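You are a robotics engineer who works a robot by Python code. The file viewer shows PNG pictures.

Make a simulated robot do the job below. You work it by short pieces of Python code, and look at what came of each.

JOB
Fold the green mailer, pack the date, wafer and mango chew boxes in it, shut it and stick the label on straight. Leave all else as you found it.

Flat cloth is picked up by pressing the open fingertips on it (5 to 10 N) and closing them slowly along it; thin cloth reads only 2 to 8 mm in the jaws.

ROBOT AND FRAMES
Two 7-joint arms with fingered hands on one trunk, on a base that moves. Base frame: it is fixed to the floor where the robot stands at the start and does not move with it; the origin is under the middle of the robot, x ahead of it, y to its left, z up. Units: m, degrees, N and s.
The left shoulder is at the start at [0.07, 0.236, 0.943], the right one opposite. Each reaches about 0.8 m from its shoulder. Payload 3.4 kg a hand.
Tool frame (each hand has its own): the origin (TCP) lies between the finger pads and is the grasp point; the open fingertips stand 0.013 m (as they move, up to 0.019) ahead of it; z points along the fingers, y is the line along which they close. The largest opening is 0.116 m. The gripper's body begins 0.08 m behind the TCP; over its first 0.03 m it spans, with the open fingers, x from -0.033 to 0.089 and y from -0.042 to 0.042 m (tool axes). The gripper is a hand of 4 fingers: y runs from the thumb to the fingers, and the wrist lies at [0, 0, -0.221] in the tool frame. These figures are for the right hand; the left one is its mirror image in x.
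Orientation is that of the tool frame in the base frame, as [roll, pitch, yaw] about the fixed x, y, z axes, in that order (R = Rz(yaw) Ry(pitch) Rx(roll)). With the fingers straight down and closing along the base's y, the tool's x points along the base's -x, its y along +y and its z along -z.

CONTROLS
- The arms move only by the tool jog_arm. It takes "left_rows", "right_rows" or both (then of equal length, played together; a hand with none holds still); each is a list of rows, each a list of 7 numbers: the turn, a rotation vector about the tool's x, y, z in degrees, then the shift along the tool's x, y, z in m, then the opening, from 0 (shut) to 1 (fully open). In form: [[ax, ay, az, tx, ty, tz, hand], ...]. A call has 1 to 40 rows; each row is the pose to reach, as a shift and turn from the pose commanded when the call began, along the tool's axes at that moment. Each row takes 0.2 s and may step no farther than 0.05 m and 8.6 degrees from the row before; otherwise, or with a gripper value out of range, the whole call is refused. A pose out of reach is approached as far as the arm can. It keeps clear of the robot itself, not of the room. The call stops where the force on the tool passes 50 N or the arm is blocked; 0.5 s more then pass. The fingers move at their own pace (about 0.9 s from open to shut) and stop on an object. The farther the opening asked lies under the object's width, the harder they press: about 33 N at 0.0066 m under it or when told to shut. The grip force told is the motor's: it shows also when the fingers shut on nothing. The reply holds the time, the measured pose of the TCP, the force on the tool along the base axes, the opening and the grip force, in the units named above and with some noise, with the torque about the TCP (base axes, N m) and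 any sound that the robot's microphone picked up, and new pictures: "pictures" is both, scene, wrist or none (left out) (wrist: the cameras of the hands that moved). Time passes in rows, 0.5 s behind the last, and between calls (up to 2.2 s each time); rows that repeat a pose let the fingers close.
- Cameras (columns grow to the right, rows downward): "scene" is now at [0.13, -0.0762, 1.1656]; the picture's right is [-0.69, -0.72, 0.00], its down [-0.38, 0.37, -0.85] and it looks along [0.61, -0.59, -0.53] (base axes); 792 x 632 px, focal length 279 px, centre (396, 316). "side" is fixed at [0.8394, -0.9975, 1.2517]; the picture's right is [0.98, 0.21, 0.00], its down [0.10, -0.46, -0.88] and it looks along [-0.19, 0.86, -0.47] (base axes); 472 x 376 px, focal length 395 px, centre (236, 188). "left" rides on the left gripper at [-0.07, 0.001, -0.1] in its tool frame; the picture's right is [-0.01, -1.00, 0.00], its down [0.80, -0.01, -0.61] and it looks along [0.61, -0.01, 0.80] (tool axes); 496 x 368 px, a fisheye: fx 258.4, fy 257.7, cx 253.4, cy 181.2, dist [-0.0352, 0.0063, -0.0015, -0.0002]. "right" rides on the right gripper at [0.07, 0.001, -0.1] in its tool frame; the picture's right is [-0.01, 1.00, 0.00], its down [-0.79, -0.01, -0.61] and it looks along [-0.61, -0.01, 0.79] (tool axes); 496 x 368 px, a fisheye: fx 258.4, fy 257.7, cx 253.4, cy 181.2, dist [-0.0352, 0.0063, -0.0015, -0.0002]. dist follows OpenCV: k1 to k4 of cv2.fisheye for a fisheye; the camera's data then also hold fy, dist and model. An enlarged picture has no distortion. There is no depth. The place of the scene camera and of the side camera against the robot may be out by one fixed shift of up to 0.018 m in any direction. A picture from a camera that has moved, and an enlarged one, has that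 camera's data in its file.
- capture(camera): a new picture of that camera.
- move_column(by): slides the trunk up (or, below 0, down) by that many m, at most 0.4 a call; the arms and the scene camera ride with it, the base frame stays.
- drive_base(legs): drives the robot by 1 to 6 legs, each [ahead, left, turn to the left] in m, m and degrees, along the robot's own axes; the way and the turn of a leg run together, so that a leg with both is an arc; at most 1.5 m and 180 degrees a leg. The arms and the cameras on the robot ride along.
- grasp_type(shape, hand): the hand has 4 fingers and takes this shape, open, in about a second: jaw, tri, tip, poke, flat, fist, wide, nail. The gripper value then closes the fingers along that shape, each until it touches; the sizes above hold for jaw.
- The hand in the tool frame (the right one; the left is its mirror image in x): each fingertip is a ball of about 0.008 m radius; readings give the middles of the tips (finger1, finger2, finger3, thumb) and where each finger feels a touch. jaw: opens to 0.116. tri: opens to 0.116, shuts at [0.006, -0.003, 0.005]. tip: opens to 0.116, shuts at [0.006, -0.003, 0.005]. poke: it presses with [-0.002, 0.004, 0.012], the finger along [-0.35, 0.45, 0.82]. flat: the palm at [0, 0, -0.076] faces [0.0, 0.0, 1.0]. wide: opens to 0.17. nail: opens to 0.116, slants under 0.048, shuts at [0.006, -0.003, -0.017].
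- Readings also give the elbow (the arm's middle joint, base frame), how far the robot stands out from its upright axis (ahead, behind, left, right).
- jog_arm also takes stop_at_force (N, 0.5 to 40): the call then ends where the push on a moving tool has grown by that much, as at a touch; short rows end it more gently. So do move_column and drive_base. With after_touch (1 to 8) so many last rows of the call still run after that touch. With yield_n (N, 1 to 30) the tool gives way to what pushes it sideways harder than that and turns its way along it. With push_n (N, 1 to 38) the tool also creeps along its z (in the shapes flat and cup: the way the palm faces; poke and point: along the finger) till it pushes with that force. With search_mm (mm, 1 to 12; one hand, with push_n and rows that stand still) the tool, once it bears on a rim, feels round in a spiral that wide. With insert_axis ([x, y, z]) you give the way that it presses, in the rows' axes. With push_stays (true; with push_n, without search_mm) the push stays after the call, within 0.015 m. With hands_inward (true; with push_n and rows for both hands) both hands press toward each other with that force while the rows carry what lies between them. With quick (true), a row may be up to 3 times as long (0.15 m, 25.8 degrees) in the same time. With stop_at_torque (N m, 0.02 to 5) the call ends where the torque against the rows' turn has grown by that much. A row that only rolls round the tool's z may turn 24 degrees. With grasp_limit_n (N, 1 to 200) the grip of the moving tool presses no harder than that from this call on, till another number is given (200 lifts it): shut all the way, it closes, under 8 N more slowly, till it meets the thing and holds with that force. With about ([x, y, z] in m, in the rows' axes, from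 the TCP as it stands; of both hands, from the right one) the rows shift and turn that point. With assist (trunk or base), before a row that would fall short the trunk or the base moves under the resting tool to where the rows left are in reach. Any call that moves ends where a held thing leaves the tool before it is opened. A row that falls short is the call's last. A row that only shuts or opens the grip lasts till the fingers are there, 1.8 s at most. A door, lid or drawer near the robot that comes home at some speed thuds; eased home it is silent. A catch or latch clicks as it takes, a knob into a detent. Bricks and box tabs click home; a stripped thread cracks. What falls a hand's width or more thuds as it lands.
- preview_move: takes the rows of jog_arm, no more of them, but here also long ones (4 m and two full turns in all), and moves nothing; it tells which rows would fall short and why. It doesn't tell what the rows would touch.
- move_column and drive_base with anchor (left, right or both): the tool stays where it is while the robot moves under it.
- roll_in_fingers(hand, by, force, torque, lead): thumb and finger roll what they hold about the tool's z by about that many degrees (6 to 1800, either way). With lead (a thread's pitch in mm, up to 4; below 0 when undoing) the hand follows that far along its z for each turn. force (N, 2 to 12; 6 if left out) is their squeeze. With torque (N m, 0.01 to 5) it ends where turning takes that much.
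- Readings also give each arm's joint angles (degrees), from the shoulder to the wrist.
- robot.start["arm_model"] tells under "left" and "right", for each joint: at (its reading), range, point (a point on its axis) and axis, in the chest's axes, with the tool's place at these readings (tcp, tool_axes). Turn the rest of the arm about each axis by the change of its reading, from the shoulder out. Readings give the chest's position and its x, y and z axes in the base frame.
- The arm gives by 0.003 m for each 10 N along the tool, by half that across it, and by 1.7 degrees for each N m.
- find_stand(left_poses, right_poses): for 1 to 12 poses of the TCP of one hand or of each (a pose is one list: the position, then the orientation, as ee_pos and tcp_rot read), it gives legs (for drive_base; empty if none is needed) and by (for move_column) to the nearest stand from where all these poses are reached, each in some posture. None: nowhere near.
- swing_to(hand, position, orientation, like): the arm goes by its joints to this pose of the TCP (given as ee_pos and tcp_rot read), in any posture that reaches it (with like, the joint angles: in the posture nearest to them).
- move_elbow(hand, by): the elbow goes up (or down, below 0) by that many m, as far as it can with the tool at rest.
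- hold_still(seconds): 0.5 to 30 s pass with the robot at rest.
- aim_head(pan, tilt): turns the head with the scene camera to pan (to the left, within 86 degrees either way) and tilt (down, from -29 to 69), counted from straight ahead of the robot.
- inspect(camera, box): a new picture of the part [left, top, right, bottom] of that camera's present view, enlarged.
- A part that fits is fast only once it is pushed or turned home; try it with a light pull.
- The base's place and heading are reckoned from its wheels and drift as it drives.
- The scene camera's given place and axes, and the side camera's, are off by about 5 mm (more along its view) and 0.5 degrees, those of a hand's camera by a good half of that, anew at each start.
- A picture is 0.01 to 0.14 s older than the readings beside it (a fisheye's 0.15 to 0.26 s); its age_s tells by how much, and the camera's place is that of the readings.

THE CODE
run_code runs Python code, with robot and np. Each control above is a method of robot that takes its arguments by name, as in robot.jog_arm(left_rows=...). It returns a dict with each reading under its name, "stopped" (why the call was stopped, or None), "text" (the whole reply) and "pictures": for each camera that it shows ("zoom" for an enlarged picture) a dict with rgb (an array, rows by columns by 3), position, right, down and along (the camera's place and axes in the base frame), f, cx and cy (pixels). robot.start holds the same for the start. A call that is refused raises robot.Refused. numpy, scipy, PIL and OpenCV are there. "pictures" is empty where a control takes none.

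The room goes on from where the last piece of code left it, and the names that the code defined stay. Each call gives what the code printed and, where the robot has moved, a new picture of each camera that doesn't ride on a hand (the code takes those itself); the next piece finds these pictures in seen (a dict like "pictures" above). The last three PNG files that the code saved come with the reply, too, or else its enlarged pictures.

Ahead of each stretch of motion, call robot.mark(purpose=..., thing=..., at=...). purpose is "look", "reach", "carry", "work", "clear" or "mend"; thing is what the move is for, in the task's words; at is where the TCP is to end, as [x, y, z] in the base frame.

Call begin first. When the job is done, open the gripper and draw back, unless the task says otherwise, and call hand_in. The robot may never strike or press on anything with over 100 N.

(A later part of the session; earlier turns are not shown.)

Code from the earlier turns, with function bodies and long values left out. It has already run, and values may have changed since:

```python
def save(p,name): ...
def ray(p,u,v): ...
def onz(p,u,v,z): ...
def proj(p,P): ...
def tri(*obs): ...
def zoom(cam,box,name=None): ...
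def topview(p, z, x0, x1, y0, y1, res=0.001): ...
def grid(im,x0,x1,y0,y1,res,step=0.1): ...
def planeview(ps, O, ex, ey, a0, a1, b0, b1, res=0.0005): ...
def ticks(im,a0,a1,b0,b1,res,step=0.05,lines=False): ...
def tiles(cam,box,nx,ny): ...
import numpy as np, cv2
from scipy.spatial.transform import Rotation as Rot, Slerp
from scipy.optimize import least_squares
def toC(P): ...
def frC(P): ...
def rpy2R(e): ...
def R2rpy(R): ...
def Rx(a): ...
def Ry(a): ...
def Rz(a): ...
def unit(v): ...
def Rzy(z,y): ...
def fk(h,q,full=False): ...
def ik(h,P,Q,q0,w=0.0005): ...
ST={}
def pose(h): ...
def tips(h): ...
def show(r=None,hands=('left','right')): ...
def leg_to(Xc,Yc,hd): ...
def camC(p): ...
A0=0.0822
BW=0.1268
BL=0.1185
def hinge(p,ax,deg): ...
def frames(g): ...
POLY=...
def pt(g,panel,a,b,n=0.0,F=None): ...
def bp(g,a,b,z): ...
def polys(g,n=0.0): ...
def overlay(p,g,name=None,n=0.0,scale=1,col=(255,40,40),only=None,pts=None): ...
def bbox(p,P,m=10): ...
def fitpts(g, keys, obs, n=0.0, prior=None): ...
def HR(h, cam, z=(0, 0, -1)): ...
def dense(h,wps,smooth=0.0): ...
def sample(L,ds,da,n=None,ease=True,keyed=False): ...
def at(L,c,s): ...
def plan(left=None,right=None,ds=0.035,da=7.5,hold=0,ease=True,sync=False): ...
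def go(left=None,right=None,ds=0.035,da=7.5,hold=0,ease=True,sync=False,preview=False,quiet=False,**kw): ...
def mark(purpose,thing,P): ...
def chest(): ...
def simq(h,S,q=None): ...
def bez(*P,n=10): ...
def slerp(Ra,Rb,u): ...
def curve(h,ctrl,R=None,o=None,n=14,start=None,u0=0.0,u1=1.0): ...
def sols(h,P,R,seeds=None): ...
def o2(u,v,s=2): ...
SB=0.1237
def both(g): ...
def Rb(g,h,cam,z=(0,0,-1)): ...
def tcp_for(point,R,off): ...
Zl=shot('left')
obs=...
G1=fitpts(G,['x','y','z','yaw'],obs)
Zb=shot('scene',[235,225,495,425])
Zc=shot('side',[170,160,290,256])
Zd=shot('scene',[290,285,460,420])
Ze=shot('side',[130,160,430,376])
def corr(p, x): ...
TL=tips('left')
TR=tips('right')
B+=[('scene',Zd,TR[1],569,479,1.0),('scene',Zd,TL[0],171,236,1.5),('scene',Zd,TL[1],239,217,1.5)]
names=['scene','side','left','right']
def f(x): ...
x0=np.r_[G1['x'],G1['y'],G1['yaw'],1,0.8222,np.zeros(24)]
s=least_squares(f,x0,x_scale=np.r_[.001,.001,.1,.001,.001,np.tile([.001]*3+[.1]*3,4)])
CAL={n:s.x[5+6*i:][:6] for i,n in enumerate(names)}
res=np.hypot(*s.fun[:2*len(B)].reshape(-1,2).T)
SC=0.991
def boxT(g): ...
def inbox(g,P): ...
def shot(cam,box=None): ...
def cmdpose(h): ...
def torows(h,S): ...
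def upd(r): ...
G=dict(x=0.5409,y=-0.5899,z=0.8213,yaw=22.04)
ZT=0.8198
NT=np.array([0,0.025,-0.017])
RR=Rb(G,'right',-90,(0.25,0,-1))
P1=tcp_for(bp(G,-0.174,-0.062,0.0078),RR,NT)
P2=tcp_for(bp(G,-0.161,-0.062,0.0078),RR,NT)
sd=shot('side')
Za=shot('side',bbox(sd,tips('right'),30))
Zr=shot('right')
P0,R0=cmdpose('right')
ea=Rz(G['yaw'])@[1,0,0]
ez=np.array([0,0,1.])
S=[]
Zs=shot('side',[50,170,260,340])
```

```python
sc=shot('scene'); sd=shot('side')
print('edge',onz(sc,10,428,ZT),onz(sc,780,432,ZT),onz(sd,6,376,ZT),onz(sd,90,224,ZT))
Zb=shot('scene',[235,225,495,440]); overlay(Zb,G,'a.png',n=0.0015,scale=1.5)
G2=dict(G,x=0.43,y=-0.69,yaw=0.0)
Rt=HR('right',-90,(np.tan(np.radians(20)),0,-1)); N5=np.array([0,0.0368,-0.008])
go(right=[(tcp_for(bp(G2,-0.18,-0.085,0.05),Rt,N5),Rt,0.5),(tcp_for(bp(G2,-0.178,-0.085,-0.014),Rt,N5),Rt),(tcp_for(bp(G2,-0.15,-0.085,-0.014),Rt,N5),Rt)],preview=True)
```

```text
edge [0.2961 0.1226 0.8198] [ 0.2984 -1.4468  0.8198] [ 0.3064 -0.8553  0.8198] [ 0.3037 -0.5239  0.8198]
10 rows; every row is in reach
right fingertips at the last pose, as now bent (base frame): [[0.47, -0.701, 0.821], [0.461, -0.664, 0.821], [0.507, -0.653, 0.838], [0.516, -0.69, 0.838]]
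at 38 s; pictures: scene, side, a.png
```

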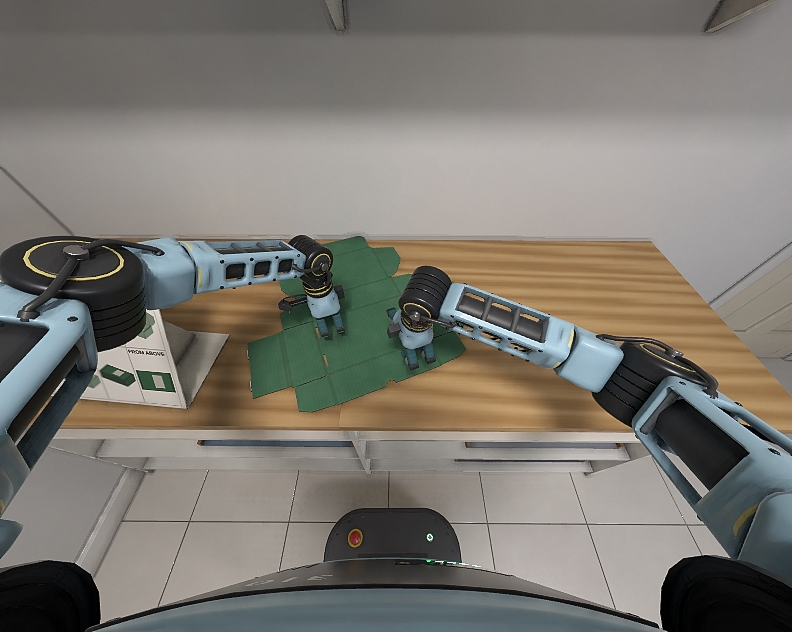

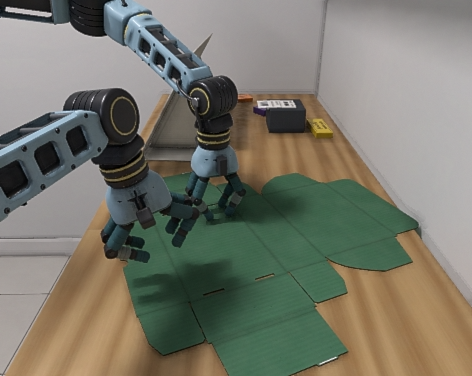

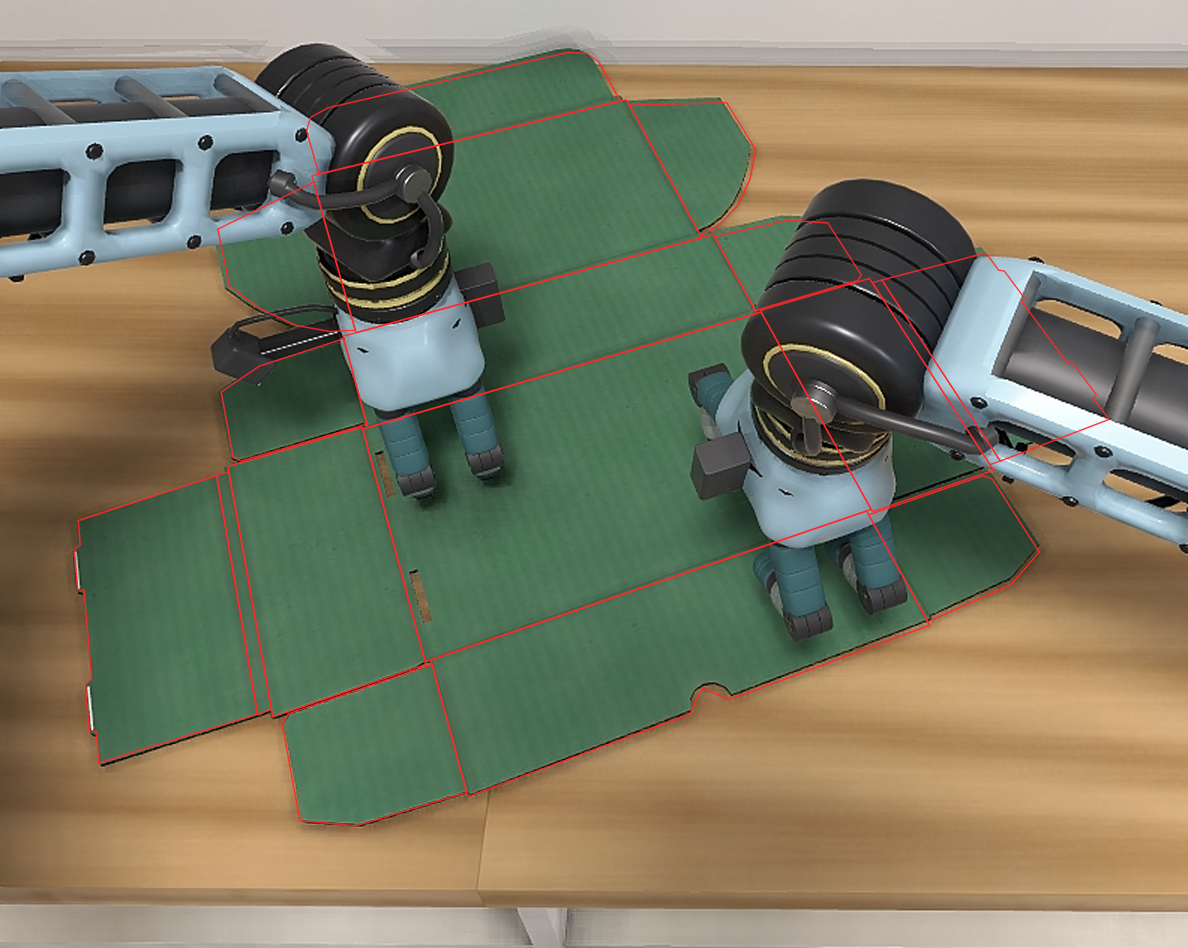

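```python
print(onz(Zb,*o2(600,890,1.5),ZT))
G=dict(G,x=G['x']+0.001,yaw=22.4)
def both(g,dz): return (bp(g,-0.035,0.09,0.0145+dz),HR('left',90+g['yaw']),1.0),(bp(g,-0.04,-0.09,0.0145+dz),HR('right',-90+g['yaw']),1.0)
l0,r0=both(G,0.005)
pl,_=pose('left'); pr,_=pose('right')
mark('reach','green mailer',r0[0])
go(left=curve('left',[pl+[0,0,0.03],l0[0]+[0,0,0.025],l0[0]],l0[1],1.0,u0=0.1,u1=0.8),right=curve('right',[r0[0]+[0,0,0.04],r0[0]],r0[1],1.0,u1=0.7),ds=0.018)
def dragrows(us,dz):
    L=[both({k:G[k]+u*(G2[k]-G[k]) for k in G2},dz) for u in us]; return [a for a,b in L],[b for a,b in L]
Ls,Rs=dragrows([0]*4+[0.03,0.09,0.16,0.22,0.25],0.005)
mark('carry','green mailer',Rs[-1][0]-[0,0,0.005])
upd(robot.jog_arm(left_rows=torows('left',Ls),right_rows=torows('right',Rs),push_n=5,push_stays=True)); show()
Gm={k:G[k]+0.25*(G2[k]-G[k]) for k in G2}
overlay(shot('side'),Gm,'a.png',n=0.0015,scale=2)
```

```text
[ 0.3033 -0.6002  0.8198]
t 40.8 stopped: None
L P [ 0.4744 -0.52    0.8384] z [-0.   -0.01 -1.  ] y [-0.92 -0.38  0.01] F [-0.4 -0.1  0.4] op 0.1145 g 0.1 q [90, 26, -122, 86, -87, 58, 80] elb [ 0.31 -0.31  1.22]
R P [ 0.5402 -0.6879  0.8415] z [-0.    0.01 -1.  ] y [-0.92 -0.38  0.  ] F [-0.4  0.7 -0.2] op 0.1161 g 0.1 q [61, 5, -70, 52, -122, 84, 22] elb [ 0.31 -0.88  1.1 ]
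   | left joints allow a turn about the tool's z of: [250.0, -90.0]
   | right joints allow a turn about the tool's z of: [160.0, -190.0]
t 43.2 stopped: None
L P [ 0.4565 -0.5389  0.8353] z [ 0. -0. -1.] y [-0.96 -0.29  0.  ] F [1.3 1.  5.2] op 0.1157 g 0.0 q [90, 25, -122, 89, -89, 58, 80] elb [ 0.31 -0.32  1.22]
R P [ 0.5016 -0.711   0.8339] z [-0. -0. -1.] y [-0.96 -0.29  0.  ] F [1.4 1.9 6. ] op 0.1153 g 0.0 q [56, 15, -71, 70, -124, 87, 34] elb [ 0.29 -0.93  1.09]
   | left_still pressing with: 5
   | left_touch: [[-0.0189, 0.0667, 0.0124], [0.0187, 0.0666, 0.0121], [0.0192, -0.067, 0.0122], [-0.0187, -0.0671, 0.0114]]
   | right_still pressing with: 5
   | right_touch: [[0.0184, 0.0658, 0.0114], [-0.0186, 0.0663, 0.0121], [-0.0196, -0.0671, 0.0107], [0.0192, -0.0659, 0.0106]]
   | left joints allow a turn about the tool's z of: [250.0, -90.0]
   | right joints allow a turn about the tool's z of: [150.0, -210.0]
at 43 s; pictures: scene, side, a.png
```

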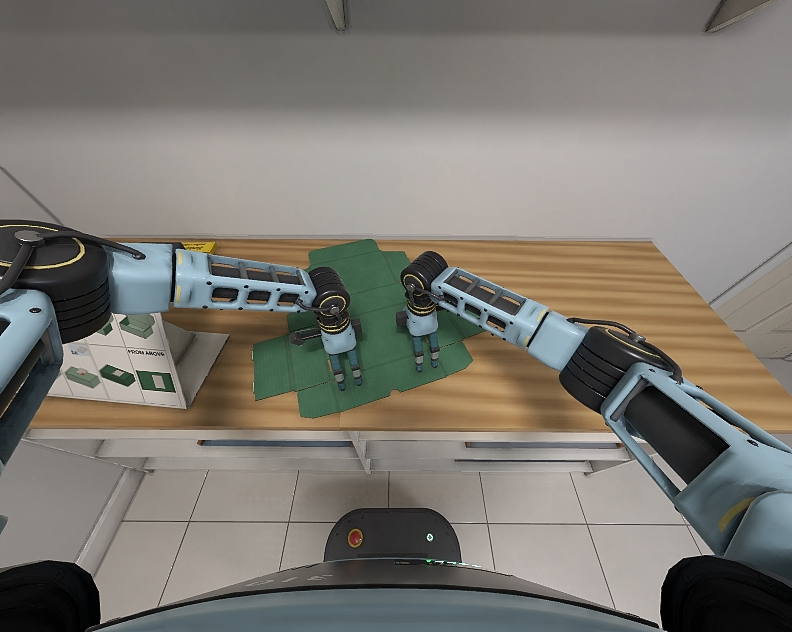

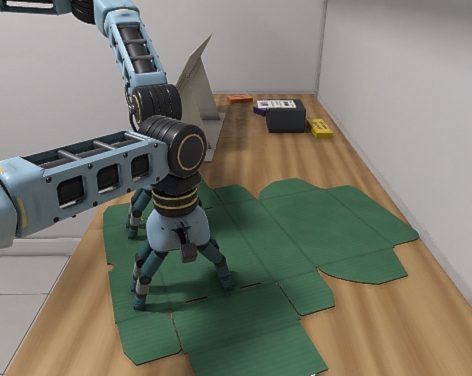

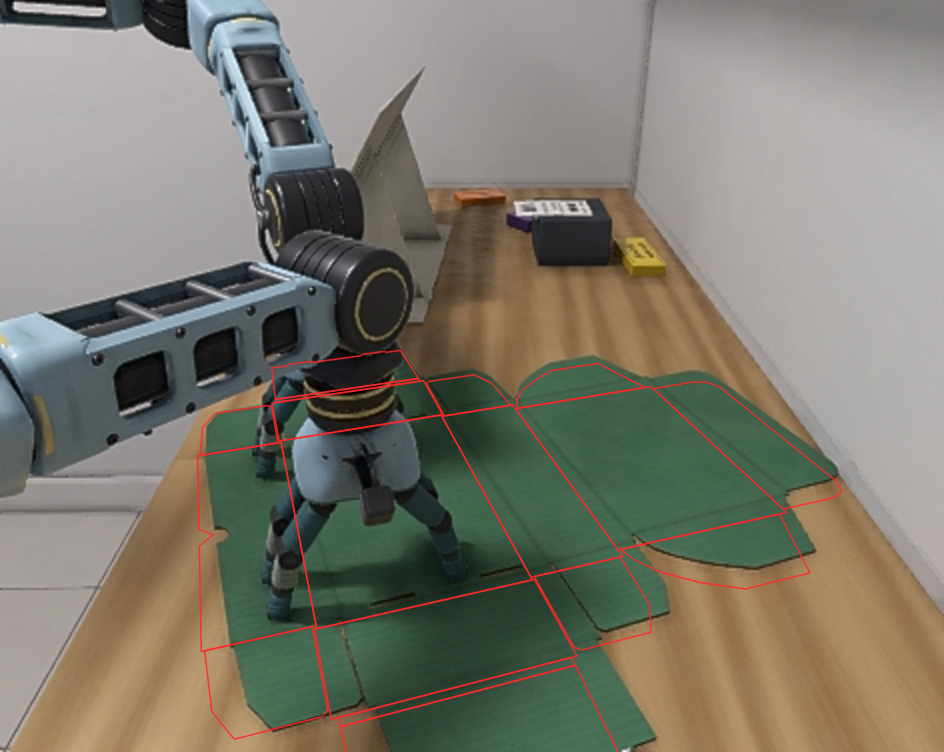

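```python
from scipy.ndimage import map_coordinates, gaussian_filter
def feat(p):
    im=gaussian_filter(np.array(p['rgb']).astype(float),(0.7,0.7,0)); s=im.sum(2)+20
    return (im[...,1]-im[...,0])/s,(im[...,1]-im[...,2])/s
def edgefit(g,keys,pics,panels=None,rad=(0.02,0.008,0.004),n=0.0,quiet=False):
    g=dict(g); FT=[feat(p) for p in pics]
    smp=[]
    for k,v in POLY.items():
        if panels and k not in panels: continue
        v=np.array(v);c=v.mean(0)
        for i in range(len(v)):
            a,b=v[i],v[(i+1)%len(v)];L=np.linalg.norm(b-a)
            if L<0.012: continue
            t=(b-a)/L
            for u in np.linspace(0.003,L-0.003,max(2,int(L/0.008))): smp.append((k,a+t*u,t,c))
    def world(h,idx,what):
        F=frames(h);T=boxT(h);M={k:T@F[k] for k in F}
        return np.array([(M[smp[i][0]]@np.r_[what(smp[i]),n,1])[:3] for i in idx])
    for R_ in rad:
        O=[];idx=range(len(smp))
        W=world(g,idx,lambda s:s[1]);W2=world(g,idx,lambda s:s[1]+s[2]*0.002);WC=world(g,idx,lambda s:s[3])
        for p,(f1,f2) in zip(pics,FT):
            u=proj(p,W);t=proj(p,W2)-u;t/=np.linalg.norm(t,axis=1)[:,None]+1e-9;nn=np.c_[t[:,1],-t[:,0]]
            nn*=np.sign(((u-proj(p,WC))*nn).sum(1))[:,None]
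            sc_=p['f']/np.linalg.norm(W-p['position'],axis=1);H,Wd=f1.shape;I=[];U=[];N=[]
            for i in idx:
                r=R_*sc_[i]+4;d=np.arange(-r,r,0.5);xy=u[i]+d[:,None]*nn[i]
                if xy.min()<1 or xy[:,0].max()>Wd-2 or xy[:,1].max()>H-2: continue
                a=map_coordinates(f1,xy.T[::-1],order=1);b=map_coordinates(f2,xy.T[::-1],order=1)
                gr=(a>0.06)&(b>0.04);wd=(a<-0.03)&(b>0.03)
                c=[j for j in range(6,len(d)-8) if a[j]>0.02>=a[j+1] and gr[j-6] and wd[j+8]]
                if not c: continue
                j=min(c,key=lambda j:abs(d[j]));I.append(i);U.append(xy[j]+0.25*nn[i]);N.append(nn[i]/sc_[i]*1000)
            if I: O.append((p,I,np.array(U),np.array(N)))
        def f(x):
            h=dict(g);h.update(dict(zip(keys,x)))
            return np.concatenate([((proj(p,world(h,I,lambda s:s[1]))-U)*N).sum(1) for p,I,U,N in O]+[[0.01*(h[k]-g.get(k,0)) for k in keys]])
        s=least_squares(f,[g.get(k,0.0) for k in keys],x_scale=[0.001 if k in('x','y','z') else 1 for k in keys],loss='cauchy',f_scale=max(1,R_*150))
        g.update({k:float(v) for k,v in zip(keys,s.x)})
    if not quiet: print({k:round(g[k],4) for k in keys},'n',[len(o[1]) for o in O],'med',np.median(abs(s.fun)).round(2))
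    return g
def allpts(g): return np.concatenate(list(polys(g).values()))
def views(g,m=14):
    out=[]
    for c in('scene','side'):
        p=shot(c); out.append(shot(c,bbox(p,allpts(g),m)))
    return out
V=views(Gm)
Gm=edgefit(dict(Gm,yaw=21,x=Gm['x']+0.005,y=Gm['y']+0.005),['x','y','yaw'],V)
overlay(V[0],Gm,'a.png',n=0.0015)
print(inbox(Gm,tips('left')),inbox(Gm,tips('right')))
```

```text
{'x': 0.5247, 'y': -0.6044, 'yaw': 19.572} n [177, 205] med 0.72
[[-0.1093  0.1076  0.0082]
 [-0.1103  0.07    0.0093]
 [ 0.0237  0.0633  0.0084]
 [ 0.0265  0.1002  0.0086]] [[-0.1255 -0.1096  0.0079]
 [-0.1228 -0.0718  0.0084]
 [ 0.0109 -0.0768  0.0083]
 [ 0.0076 -0.1151  0.0082]]
at 43 s; pictures: a.png
```

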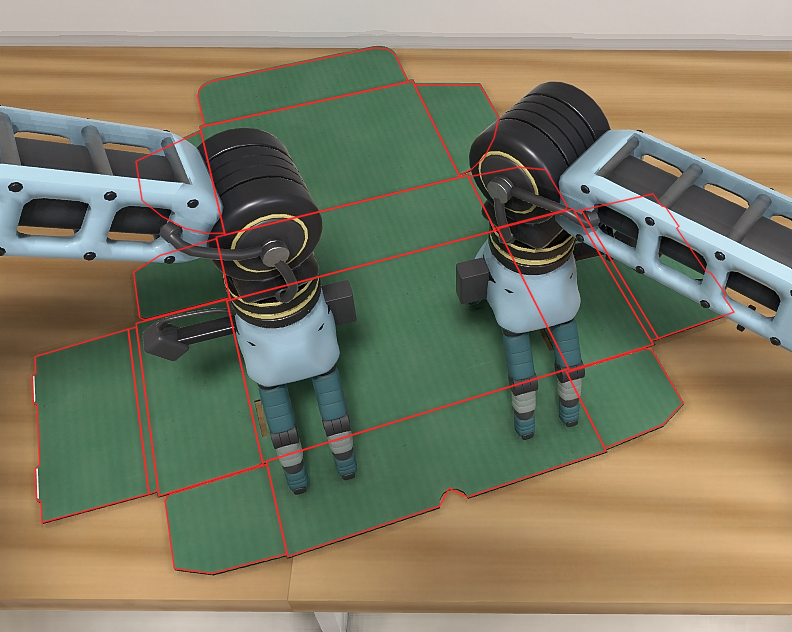

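```python
G=dict(Gm); G2=dict(G,x=0.432,y=-0.69,yaw=0.0)
def carry(h,g0,g1,us,o):
    P,R=cmdpose(h); out=[]
    for u in us:
        g={k:g0[k]+u*(g1[k]-g0[k]) for k in('x','y','yaw')}; D=Rz(g['yaw']-g0['yaw'])
        out.append((D@(P-[g0['x'],g0['y'],0])+[g['x'],g['y'],0],D@R,o))
    return out
us=list(0.5-0.5*np.cos(np.pi*np.arange(1,12)/11))
Ls=carry('left',G,G2,us,1.0);Rs=carry('right',G,G2,us,1.0)
mark('carry','green mailer',Rs[-1][0])
upd(robot.jog_arm(left_rows=torows('left',Ls),right_rows=torows('right',Rs),push_n=5)); show()
V=views(G2); G=edgefit(G2,['x','y','yaw'],V); overlay(V[0],G,'a.png',n=0.0015)
print(inbox(G,tips('left')),inbox(G,tips('right')))
```

```text
t 46.0 stopped: None
L P [ 0.3887 -0.6075  0.8329] z [ 0.  0. -1.] y [-1.    0.04  0.  ] F [1.  2.1 4.7] op 0.1152 g 0.1 q [90, 17, -122, 98, -95, 58, 80] elb [ 0.32 -0.36  1.22]
R P [ 0.3733 -0.7825  0.8347] z [ 0.01 -0.   -1.  ] y [-1.    0.05 -0.01] F [2.4 0.1 5.1] op 0.1147 g 0.0 q [41, 41, -69, 112, -128, 90, 67] elb [ 0.21 -1.05  1.07]
   | left_touch: [[-0.019, 0.0657, 0.0121], [0.019, 0.0667, 0.0122], [0.019, -0.0656, 0.0123], [-0.0191, -0.0662, 0.0129]]
   | right_touch: [[0.0192, 0.0658, 0.0116], [-0.0193, 0.0671, 0.0113], [-0.0191, -0.0674, 0.0118], [0.0183, -0.0661, 0.0108]]
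   | left joints allow a turn about the tool's z of: [250.0, -90.0]
   | right joints allow a turn about the tool's z of: [130.0, -250.0]
{'x': 0.4522, 'y': -0.6727, 'yaw': 6.6495} n [176, 149] med 1.06
[[-0.1183  0.1021  0.0082]
 [-0.1249  0.0653  0.0068]
 [ 0.0064  0.0427  0.008 ]
 [ 0.0128  0.0809  0.0067]] [[-0.1608 -0.1087  0.008 ]
 [-0.1557 -0.0704  0.0089]
 [-0.0221 -0.0934  0.0086]
 [-0.0293 -0.1301  0.0095]]
at 46 s; pictures: scene, side, a.png
```

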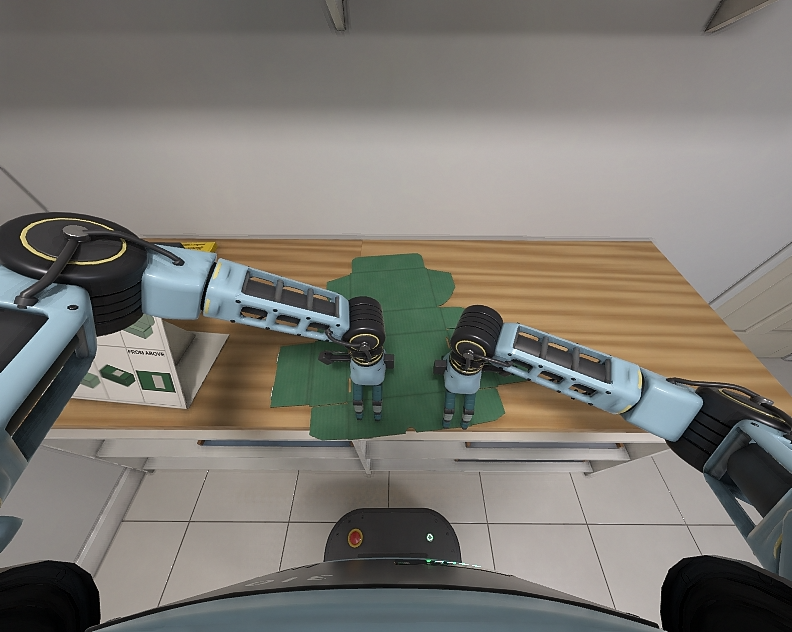

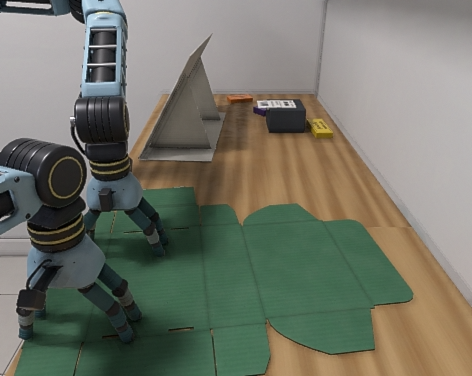

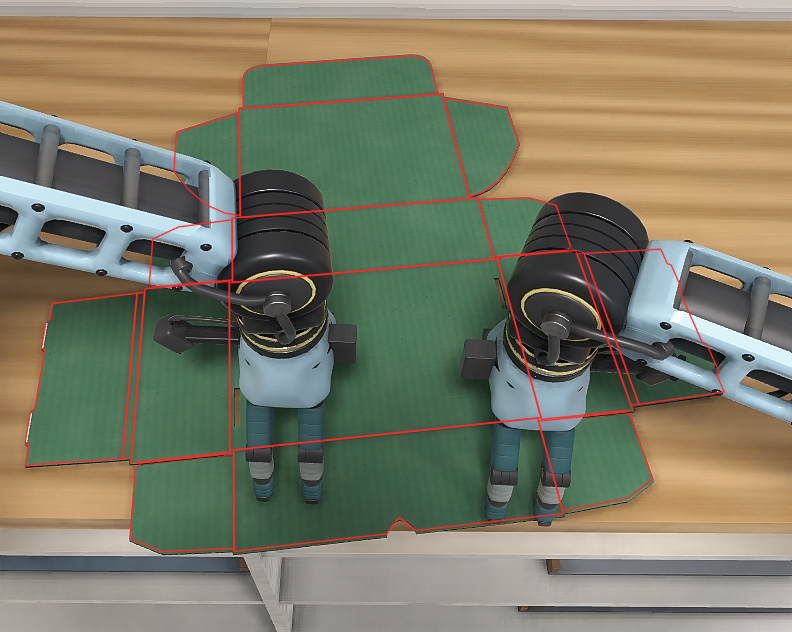

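```python
G=edgefit(G,['x','y','yaw'],V,rad=(0.005,0.003))
tl=np.tan(np.radians(22)); RLf=Rb(G,'left',90,(tl,0,-1))
def wallpt(g,th,rho,b,off=0.0095):
    t=np.radians(th); return bp(g,-A0-rho*np.cos(t)-off*np.sin(t),b,rho*np.sin(t)-off*np.cos(t))
PR=bp(G,0.04,-0.07,0.0145+0.007); RR=Rb(G,'right',-90)
PL=tcp_for(bp(G,-0.176,0.088,0.03),RLf,N5)
pl,_=pose('left'); pr,_=pose('right')
go(left=[(pl+[0,0,0.03],),(PL,RLf,0.5),(tcp_for(bp(G,-0.176,0.088,-0.01),RLf,N5),)],preview=True)
```

```text
{'x': 0.4521, 'y': -0.6726, 'yaw': 6.6343} n [171, 149] med 1.11
7 rows; every row is in reach
left fingertips at the last pose, as now bent (base frame): [[0.378, -0.513, 0.791], [0.391, -0.549, 0.79], [0.506, -0.506, 0.84], [0.493, -0.47, 0.839]]
at 46 s; pictures: scene, side
```

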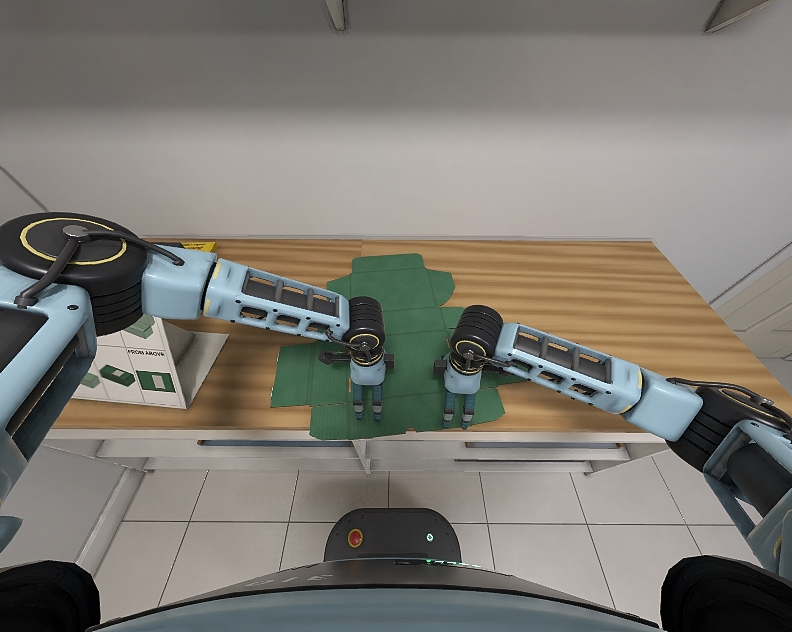

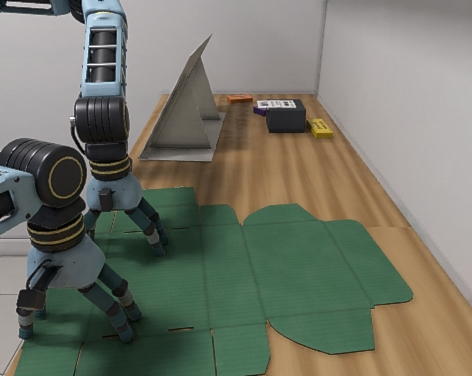

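```python
mark('reach','green mailer front wall',tcp_for(bp(G,-0.176,0.088,-0.01),RLf,N5))
upd(robot.grasp_type(shape='nail',hand='left')); upd(robot.grasp_type(shape='jaw',hand='right'))
pl,_=pose('left'); pr,_=pose('right')
P1=tcp_for(bp(G,-0.176,0.088,-0.010),RLf,N5)
go(left=curve('left',[pl+[0,0,0.05],P1+[-0.008,0,0.075],P1+[-0.004,0,0.03],P1],RLf,0.5,u0=0.1,u1=0.7),right=curve('right',[pr+[0,0,0.035],PR+[0,0,0.02],PR],RR,0.25,u0=0.15),ds=0.015)
mark('work','green mailer',PR-[0,0,0.006])
go(right=[(PR,RR)],hold=4,push_n=10,push_stays=True)
print(inbox(G,tips('left')),inbox(G,tips('right')))
overlay(shot('left'),G,'a.png',n=0.0015,scale=2)
```

```text
t 51.3 stopped: None
L P [ 0.3051 -0.6012  0.8194] z [ 0.37  0.04 -0.93] y [-0.92 -0.11 -0.37] F [-0.6 -0.3 -0.5] op 0.0573 g 0.0 q [87, 10, -132, 122, -137, 72, 136] elb [ 0.33 -0.38  1.2 ]
R P [ 0.4996 -0.7359  0.8411] z [-0.01 -0.   -1.  ] y [-0.99 -0.11  0.01] F [-0.  -0.6  0.5] op 0.0292 g 0.1 q [55, 19, -69, 74, -124, 88, 44] elb [ 0.28 -0.95  1.09]
   | left joints allow a turn about the tool's z of: [330.0, -70.0]
   | right joints allow a turn about the tool's z of: [150.0, -220.0]
t 52.5 stopped: None
R P [ 0.4999 -0.7363  0.8367] z [ 0. -0. -1.] y [-0.99 -0.12  0.  ] F [-0.3 -1.2 11.3] op 0.03 g 0.0 q [55, 19, -70, 73, -124, 87, 43] elb [ 0.28 -0.95  1.09]
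   | left_mean force: [-0.01, 0.1, -0.05]
   | right_mean force: [0.2, -0.66, 6.17]
   | right_still pressing with: 10
   | right_touch: [[0.0178, 0.0244, 0.0141], [-0.0197, 0.0235, 0.0133], [-0.0199, -0.024, 0.0124], [0.0174, -0.0234, 0.0139]]
   | right joints allow a turn about the tool's z of: [150.0, -220.0]
[[-0.1759  0.1088 -0.0076]
 [-0.1762  0.0707 -0.0082]
 [-0.108   0.0706  0.018 ]
 [-0.1085  0.1091  0.0181]] [[ 0.0176 -0.0886  0.0116]
 [ 0.0176 -0.0511  0.0118]
 [ 0.0622 -0.0494  0.0115]
 [ 0.0631 -0.0894  0.0113]]
at 52 s; pictures: scene, side, a.png
```

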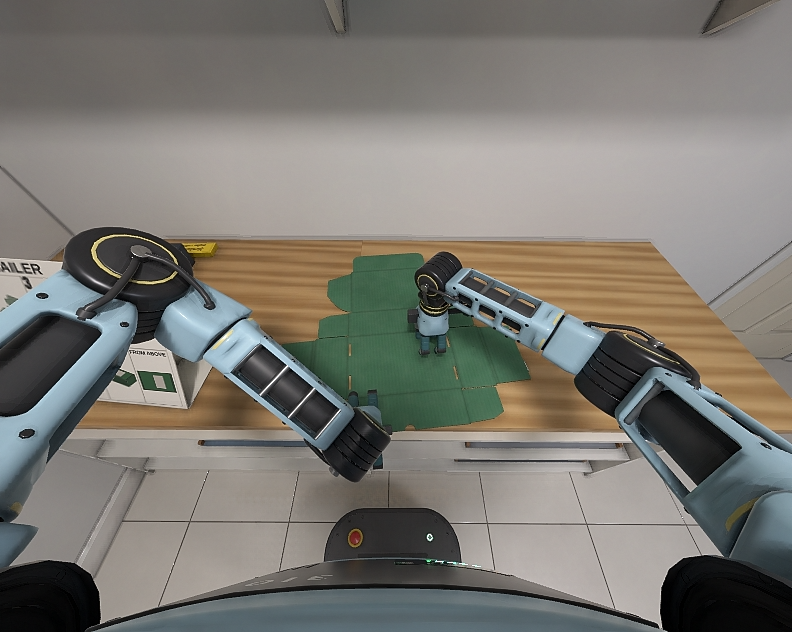

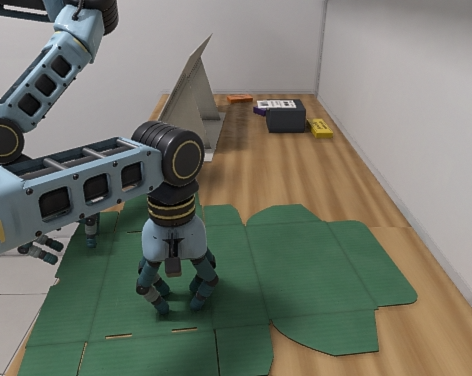

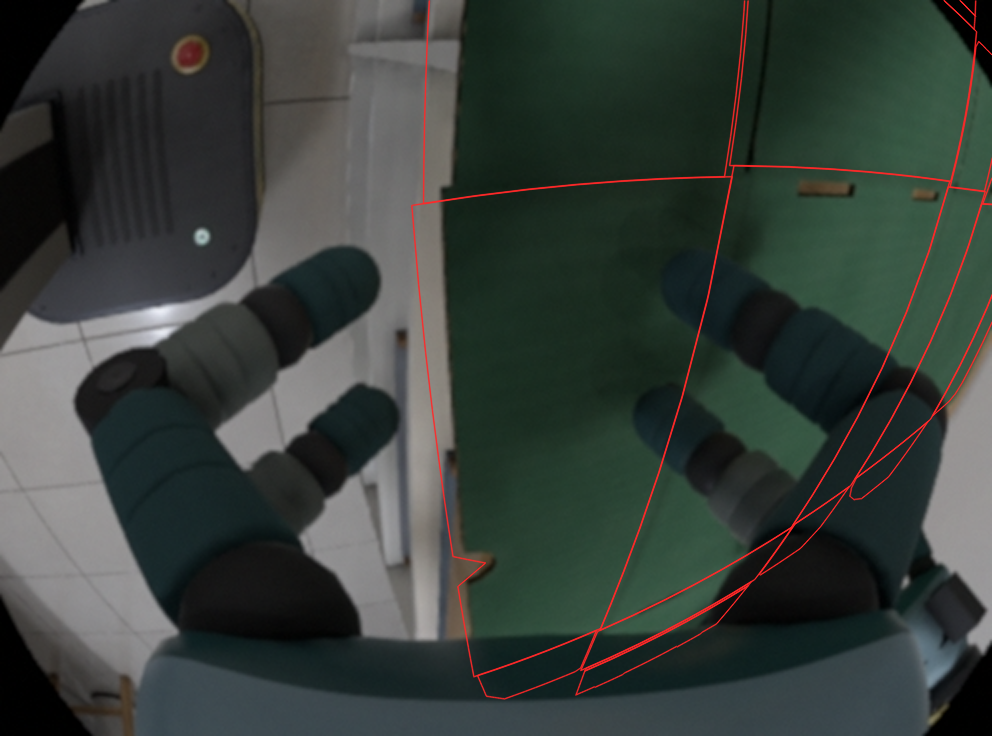

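```python
V=views(G); G=edgefit(G,['x','y','yaw'],V,rad=(0.012,0.005,0.003)); overlay(V[0],G,'b.png',n=0.0015)
Zl=shot('left'); overlay(Zl,G,'a.png',n=0.0015,scale=2,pts=np.array([[0.303,y,ZT] for y in np.arange(-0.8,-0.55,0.03)]))
print(inbox(G,tips('left')),tips('left'), bp(G,-0.1607,0.109,0),bp(G,-0.1607,0.07,0))
```

```text
{'x': 0.4575, 'y': -0.673, 'yaw': 6.2123} n [156, 139] med 0.99
[[-0.1821  0.1085 -0.0076]
 [-0.1821  0.0704 -0.0082]
 [-0.1139  0.0708  0.018 ]
 [-0.1147  0.1093  0.0181]] [[ 0.2665 -0.5856  0.8137]
 [ 0.2706 -0.6232  0.8132]
 [ 0.3378 -0.6155  0.8391]
 [ 0.3328 -0.5776  0.8392]] [ 0.2875 -0.5828  0.8213] [ 0.2917 -0.6213  0.8213]
at 52 s; pictures: b.png, a.png
```

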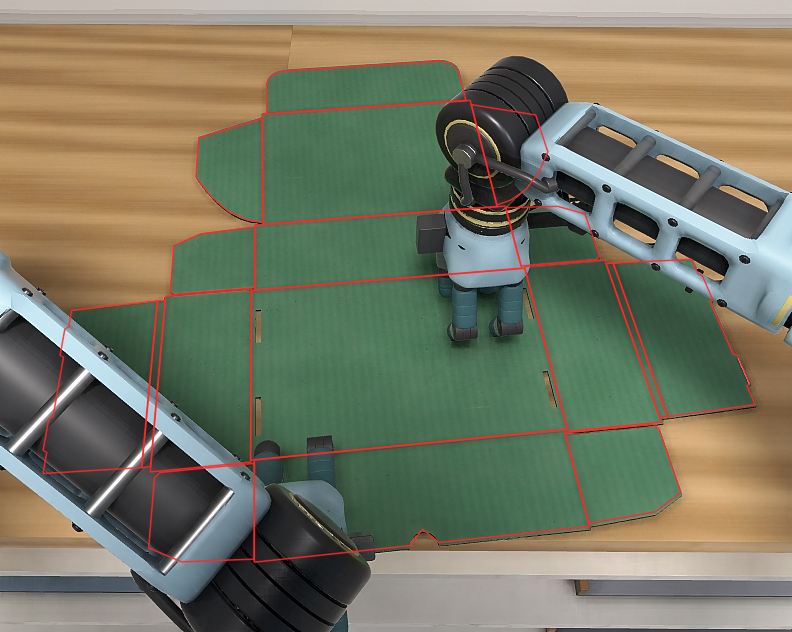

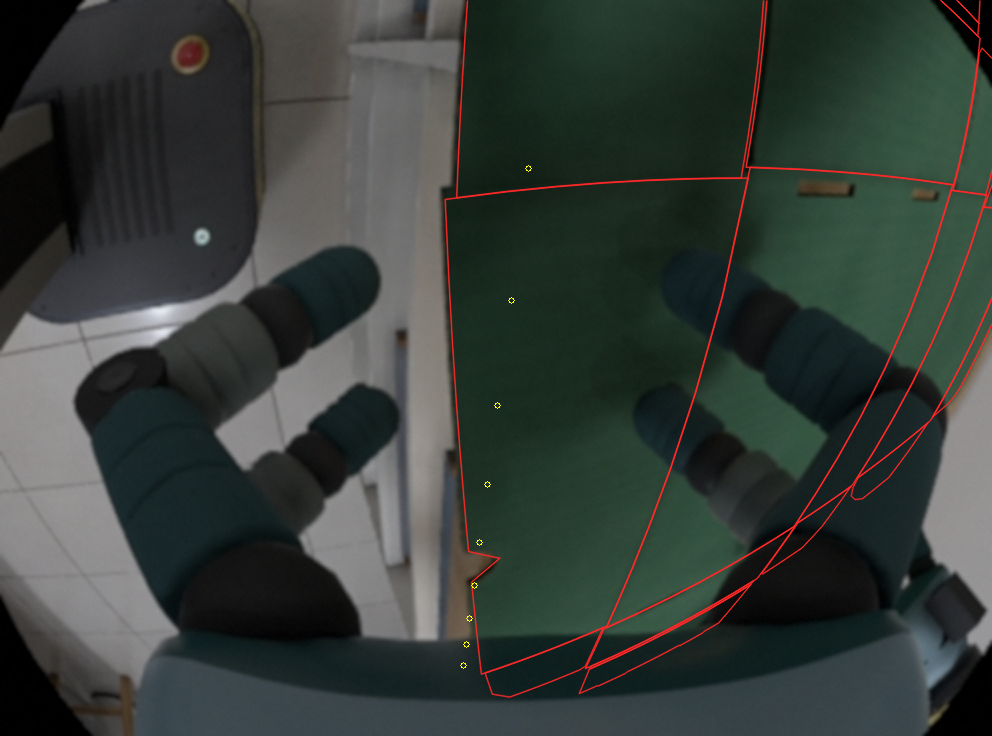

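```python
RLf=Rb(G,'left',90,(tl,0,-1)); N5=np.array([0,0.0368,-0.0095])
W=[bp(G,a,0.088,z) for a,z in[(-0.172,-0.011),(-0.162,-0.011),(-0.161,-0.003),(-0.157,0.005),(-0.150,0.013)]]+[wallpt(G,t,0.064,0.088) for t in(28,38,48,58)]
S=[(tcp_for(w,RLf,N5),RLf,0.5) for w in W]; S+=[S[-1]]*3
mark('work','green mailer front wall',tcp_for(wallpt(G,115,0.064,0.088),RLf,N5))
upd(robot.jog_arm(left_rows=torows('left',S))); show()
print(inbox(G,tips('left')))
Zs=shot('side',[0,150,280,376]); overlay(Zs,dict(G,F=58),'a.png',scale=2)
overlay(shot('left'),dict(G,F=58),'b.png',scale=2)
```

```text
t 55.4 stopped: None
L P [ 0.3626 -0.5945  0.8747] z [ 0.37  0.04 -0.93] y [-0.92 -0.1  -0.38] F [-3.3  1.4 -3.2] op 0.0577 g 0.0 q [99, 16, -127, 123, -124, 67, 123] elb [ 0.32 -0.36  1.25]
R P [ 0.5018 -0.7363  0.8384] z [-0.  0. -1.] y [-0.99 -0.12  0.  ] F [ 4.7  1.5 11.2] op 0.0299 g 0.1 q [56, 19, -69, 74, -123, 88, 43] elb [ 0.28 -0.95  1.09]
   | left_mean force: [-3.8, 0.69, -3.41]
   | left_touch: [[-0.0179, 0.0308, -0.0115], [0.0193, 0.0314, -0.0122], -, -]
   | right_mean force: [3.67, 2.31, 10.87]
   | right_still pressing with: 10
   | right_touch: [[0.0185, 0.0237, 0.0142], [-0.0193, 0.0252, 0.0136], -, -]
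   | left joints allow a turn about the tool's z of: [310.0, -90.0]
[[-0.1233  0.1085  0.049 ]
 [-0.1243  0.07    0.0471]
 [-0.0555  0.0698  0.0744]
 [-0.0559  0.1084  0.0748]]
at 55 s; pictures: scene, side, a.png, b.png
```

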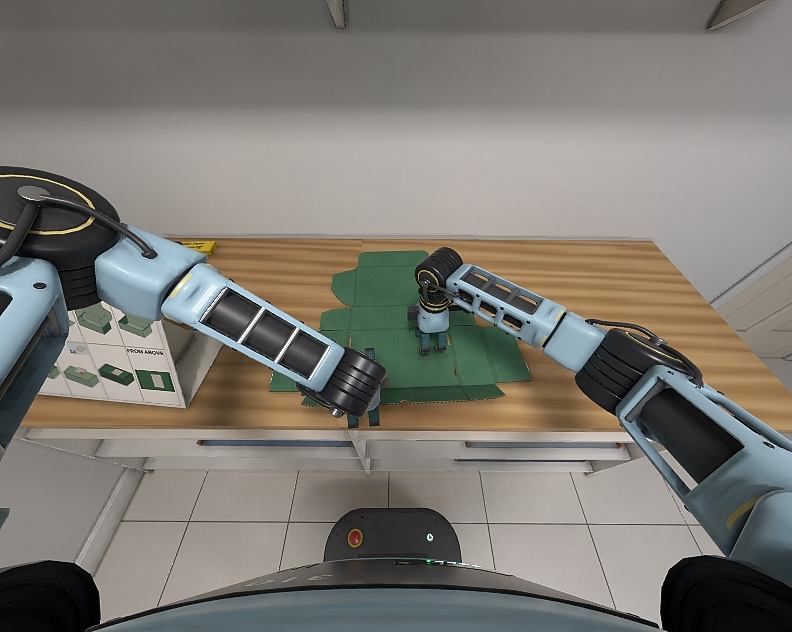

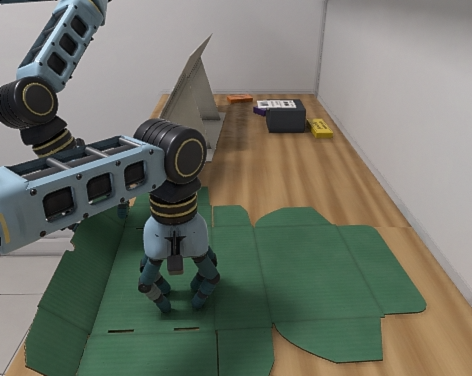

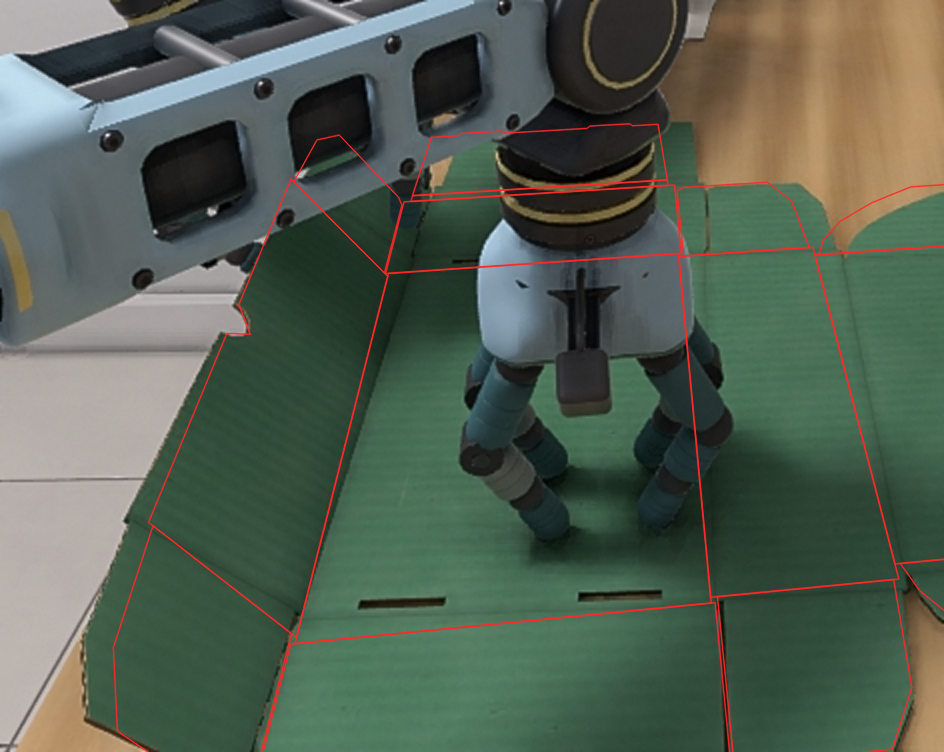

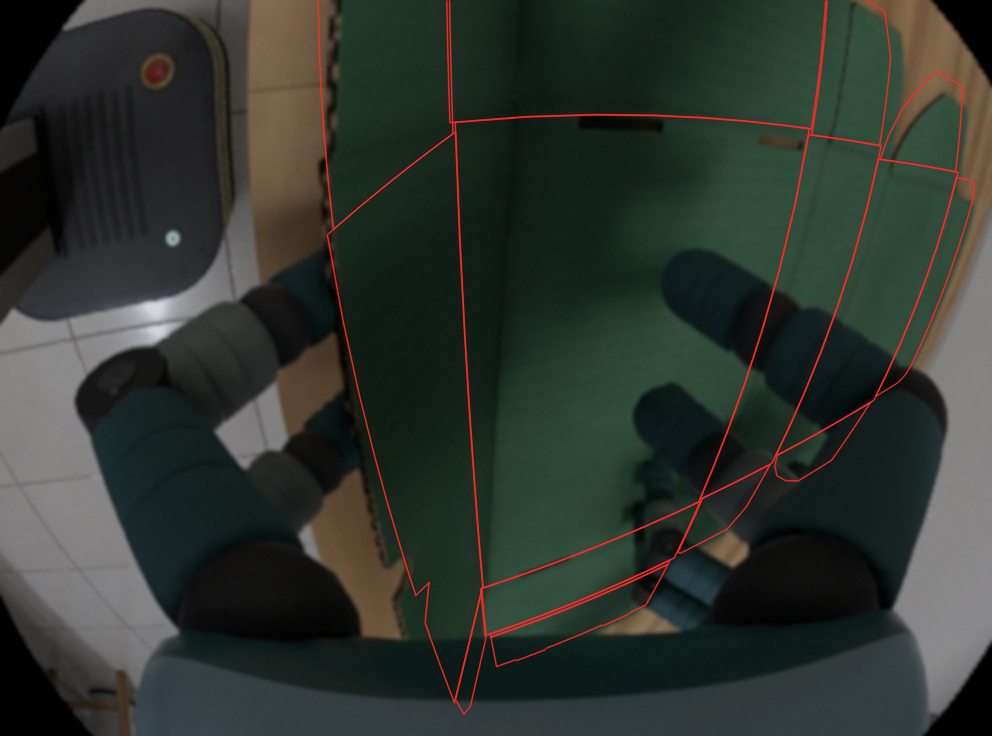

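```python
mark('work','green mailer',pose('right')[0])
P,R=cmdpose('right')
go(right=[(P,R)],hold=3,push_n=26,push_stays=True); show(hands=('left',))
V=views(dict(G,F=55)); G=edgefit(dict(G,F=52,yaw=3,x=G['x']+0.008),['x','y','yaw','F'],V,rad=(0.012,0.005,0.003)); overlay(V[0],G,'a.png'); overlay(V[1],G,'b.png',scale=2)
print(inbox(G,tips('left')),inbox(G,tips('right')))
```

```text
t 56.8 stopped: None
R P [ 0.5015 -0.7367  0.8367] z [ 0. -0. -1.] y [-0.99 -0.12 -0.  ] F [ 4.8 -2.4 25.1] op 0.029 g 0.1 q [55, 19, -69, 74, -124, 88, 42] elb [ 0.28 -0.95  1.08]
   | left_mean force: [-1.92, 0.17, -4.31]
   | left_touch: [[-0.0181, 0.03, -0.0097], [0.019, 0.0305, -0.0089], -, -]
   | right_mean force: [4.9, 0.2, 20.11]
   | right_still pressing with: 26
   | right_touch: [[0.0178, 0.0266, 0.014], [-0.0196, 0.0255, 0.0143], [-0.0202, -0.0239, 0.0139], [0.0181, -0.0244, 0.0147]]
   | right joints allow a turn about the tool's z of: [150.0, -220.0]
t 56.8 stopped: None
L P [ 0.363  -0.5951  0.8748] z [ 0.38  0.04 -0.93] y [-0.92 -0.1  -0.38] F [-0.8  0.5 -4.2] op 0.0579 g 0.1 q [99, 16, -127, 122, -125, 67, 123] elb [ 0.33 -0.36  1.25]
   | left_mean force: [-1.92, 0.17, -4.31]
   | left_touch: [[-0.0181, 0.03, -0.0097], [0.019, 0.0305, -0.0089], -, -]
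   | right_mean force: [4.9, 0.2, 20.11]
   | right_still pressing with: 26
   | right_touch: [[0.0178, 0.0266, 0.014], [-0.0196, 0.0255, 0.0143], [-0.0202, -0.0239, 0.0139], [0.0181, -0.0244, 0.0147]]
   | right joints allow a turn about the tool's z of: [150.0, -220.0]
{'x': 0.4662, 'y': -0.6704, 'yaw': 3.3341, 'F': 48.0977} n [169, 141] med 0.73
[[-0.136   0.1     0.0468]
 [-0.1343  0.0611  0.0465]
 [-0.0676  0.0642  0.0745]
 [-0.0699  0.1027  0.075 ]] [[ 0.0088 -0.0892  0.0104]
 [ 0.0072 -0.0515  0.0102]
 [ 0.0526 -0.0478  0.0106]
 [ 0.0553 -0.0856  0.0106]]
at 57 s; pictures: scene, side, a.png, b.png
```

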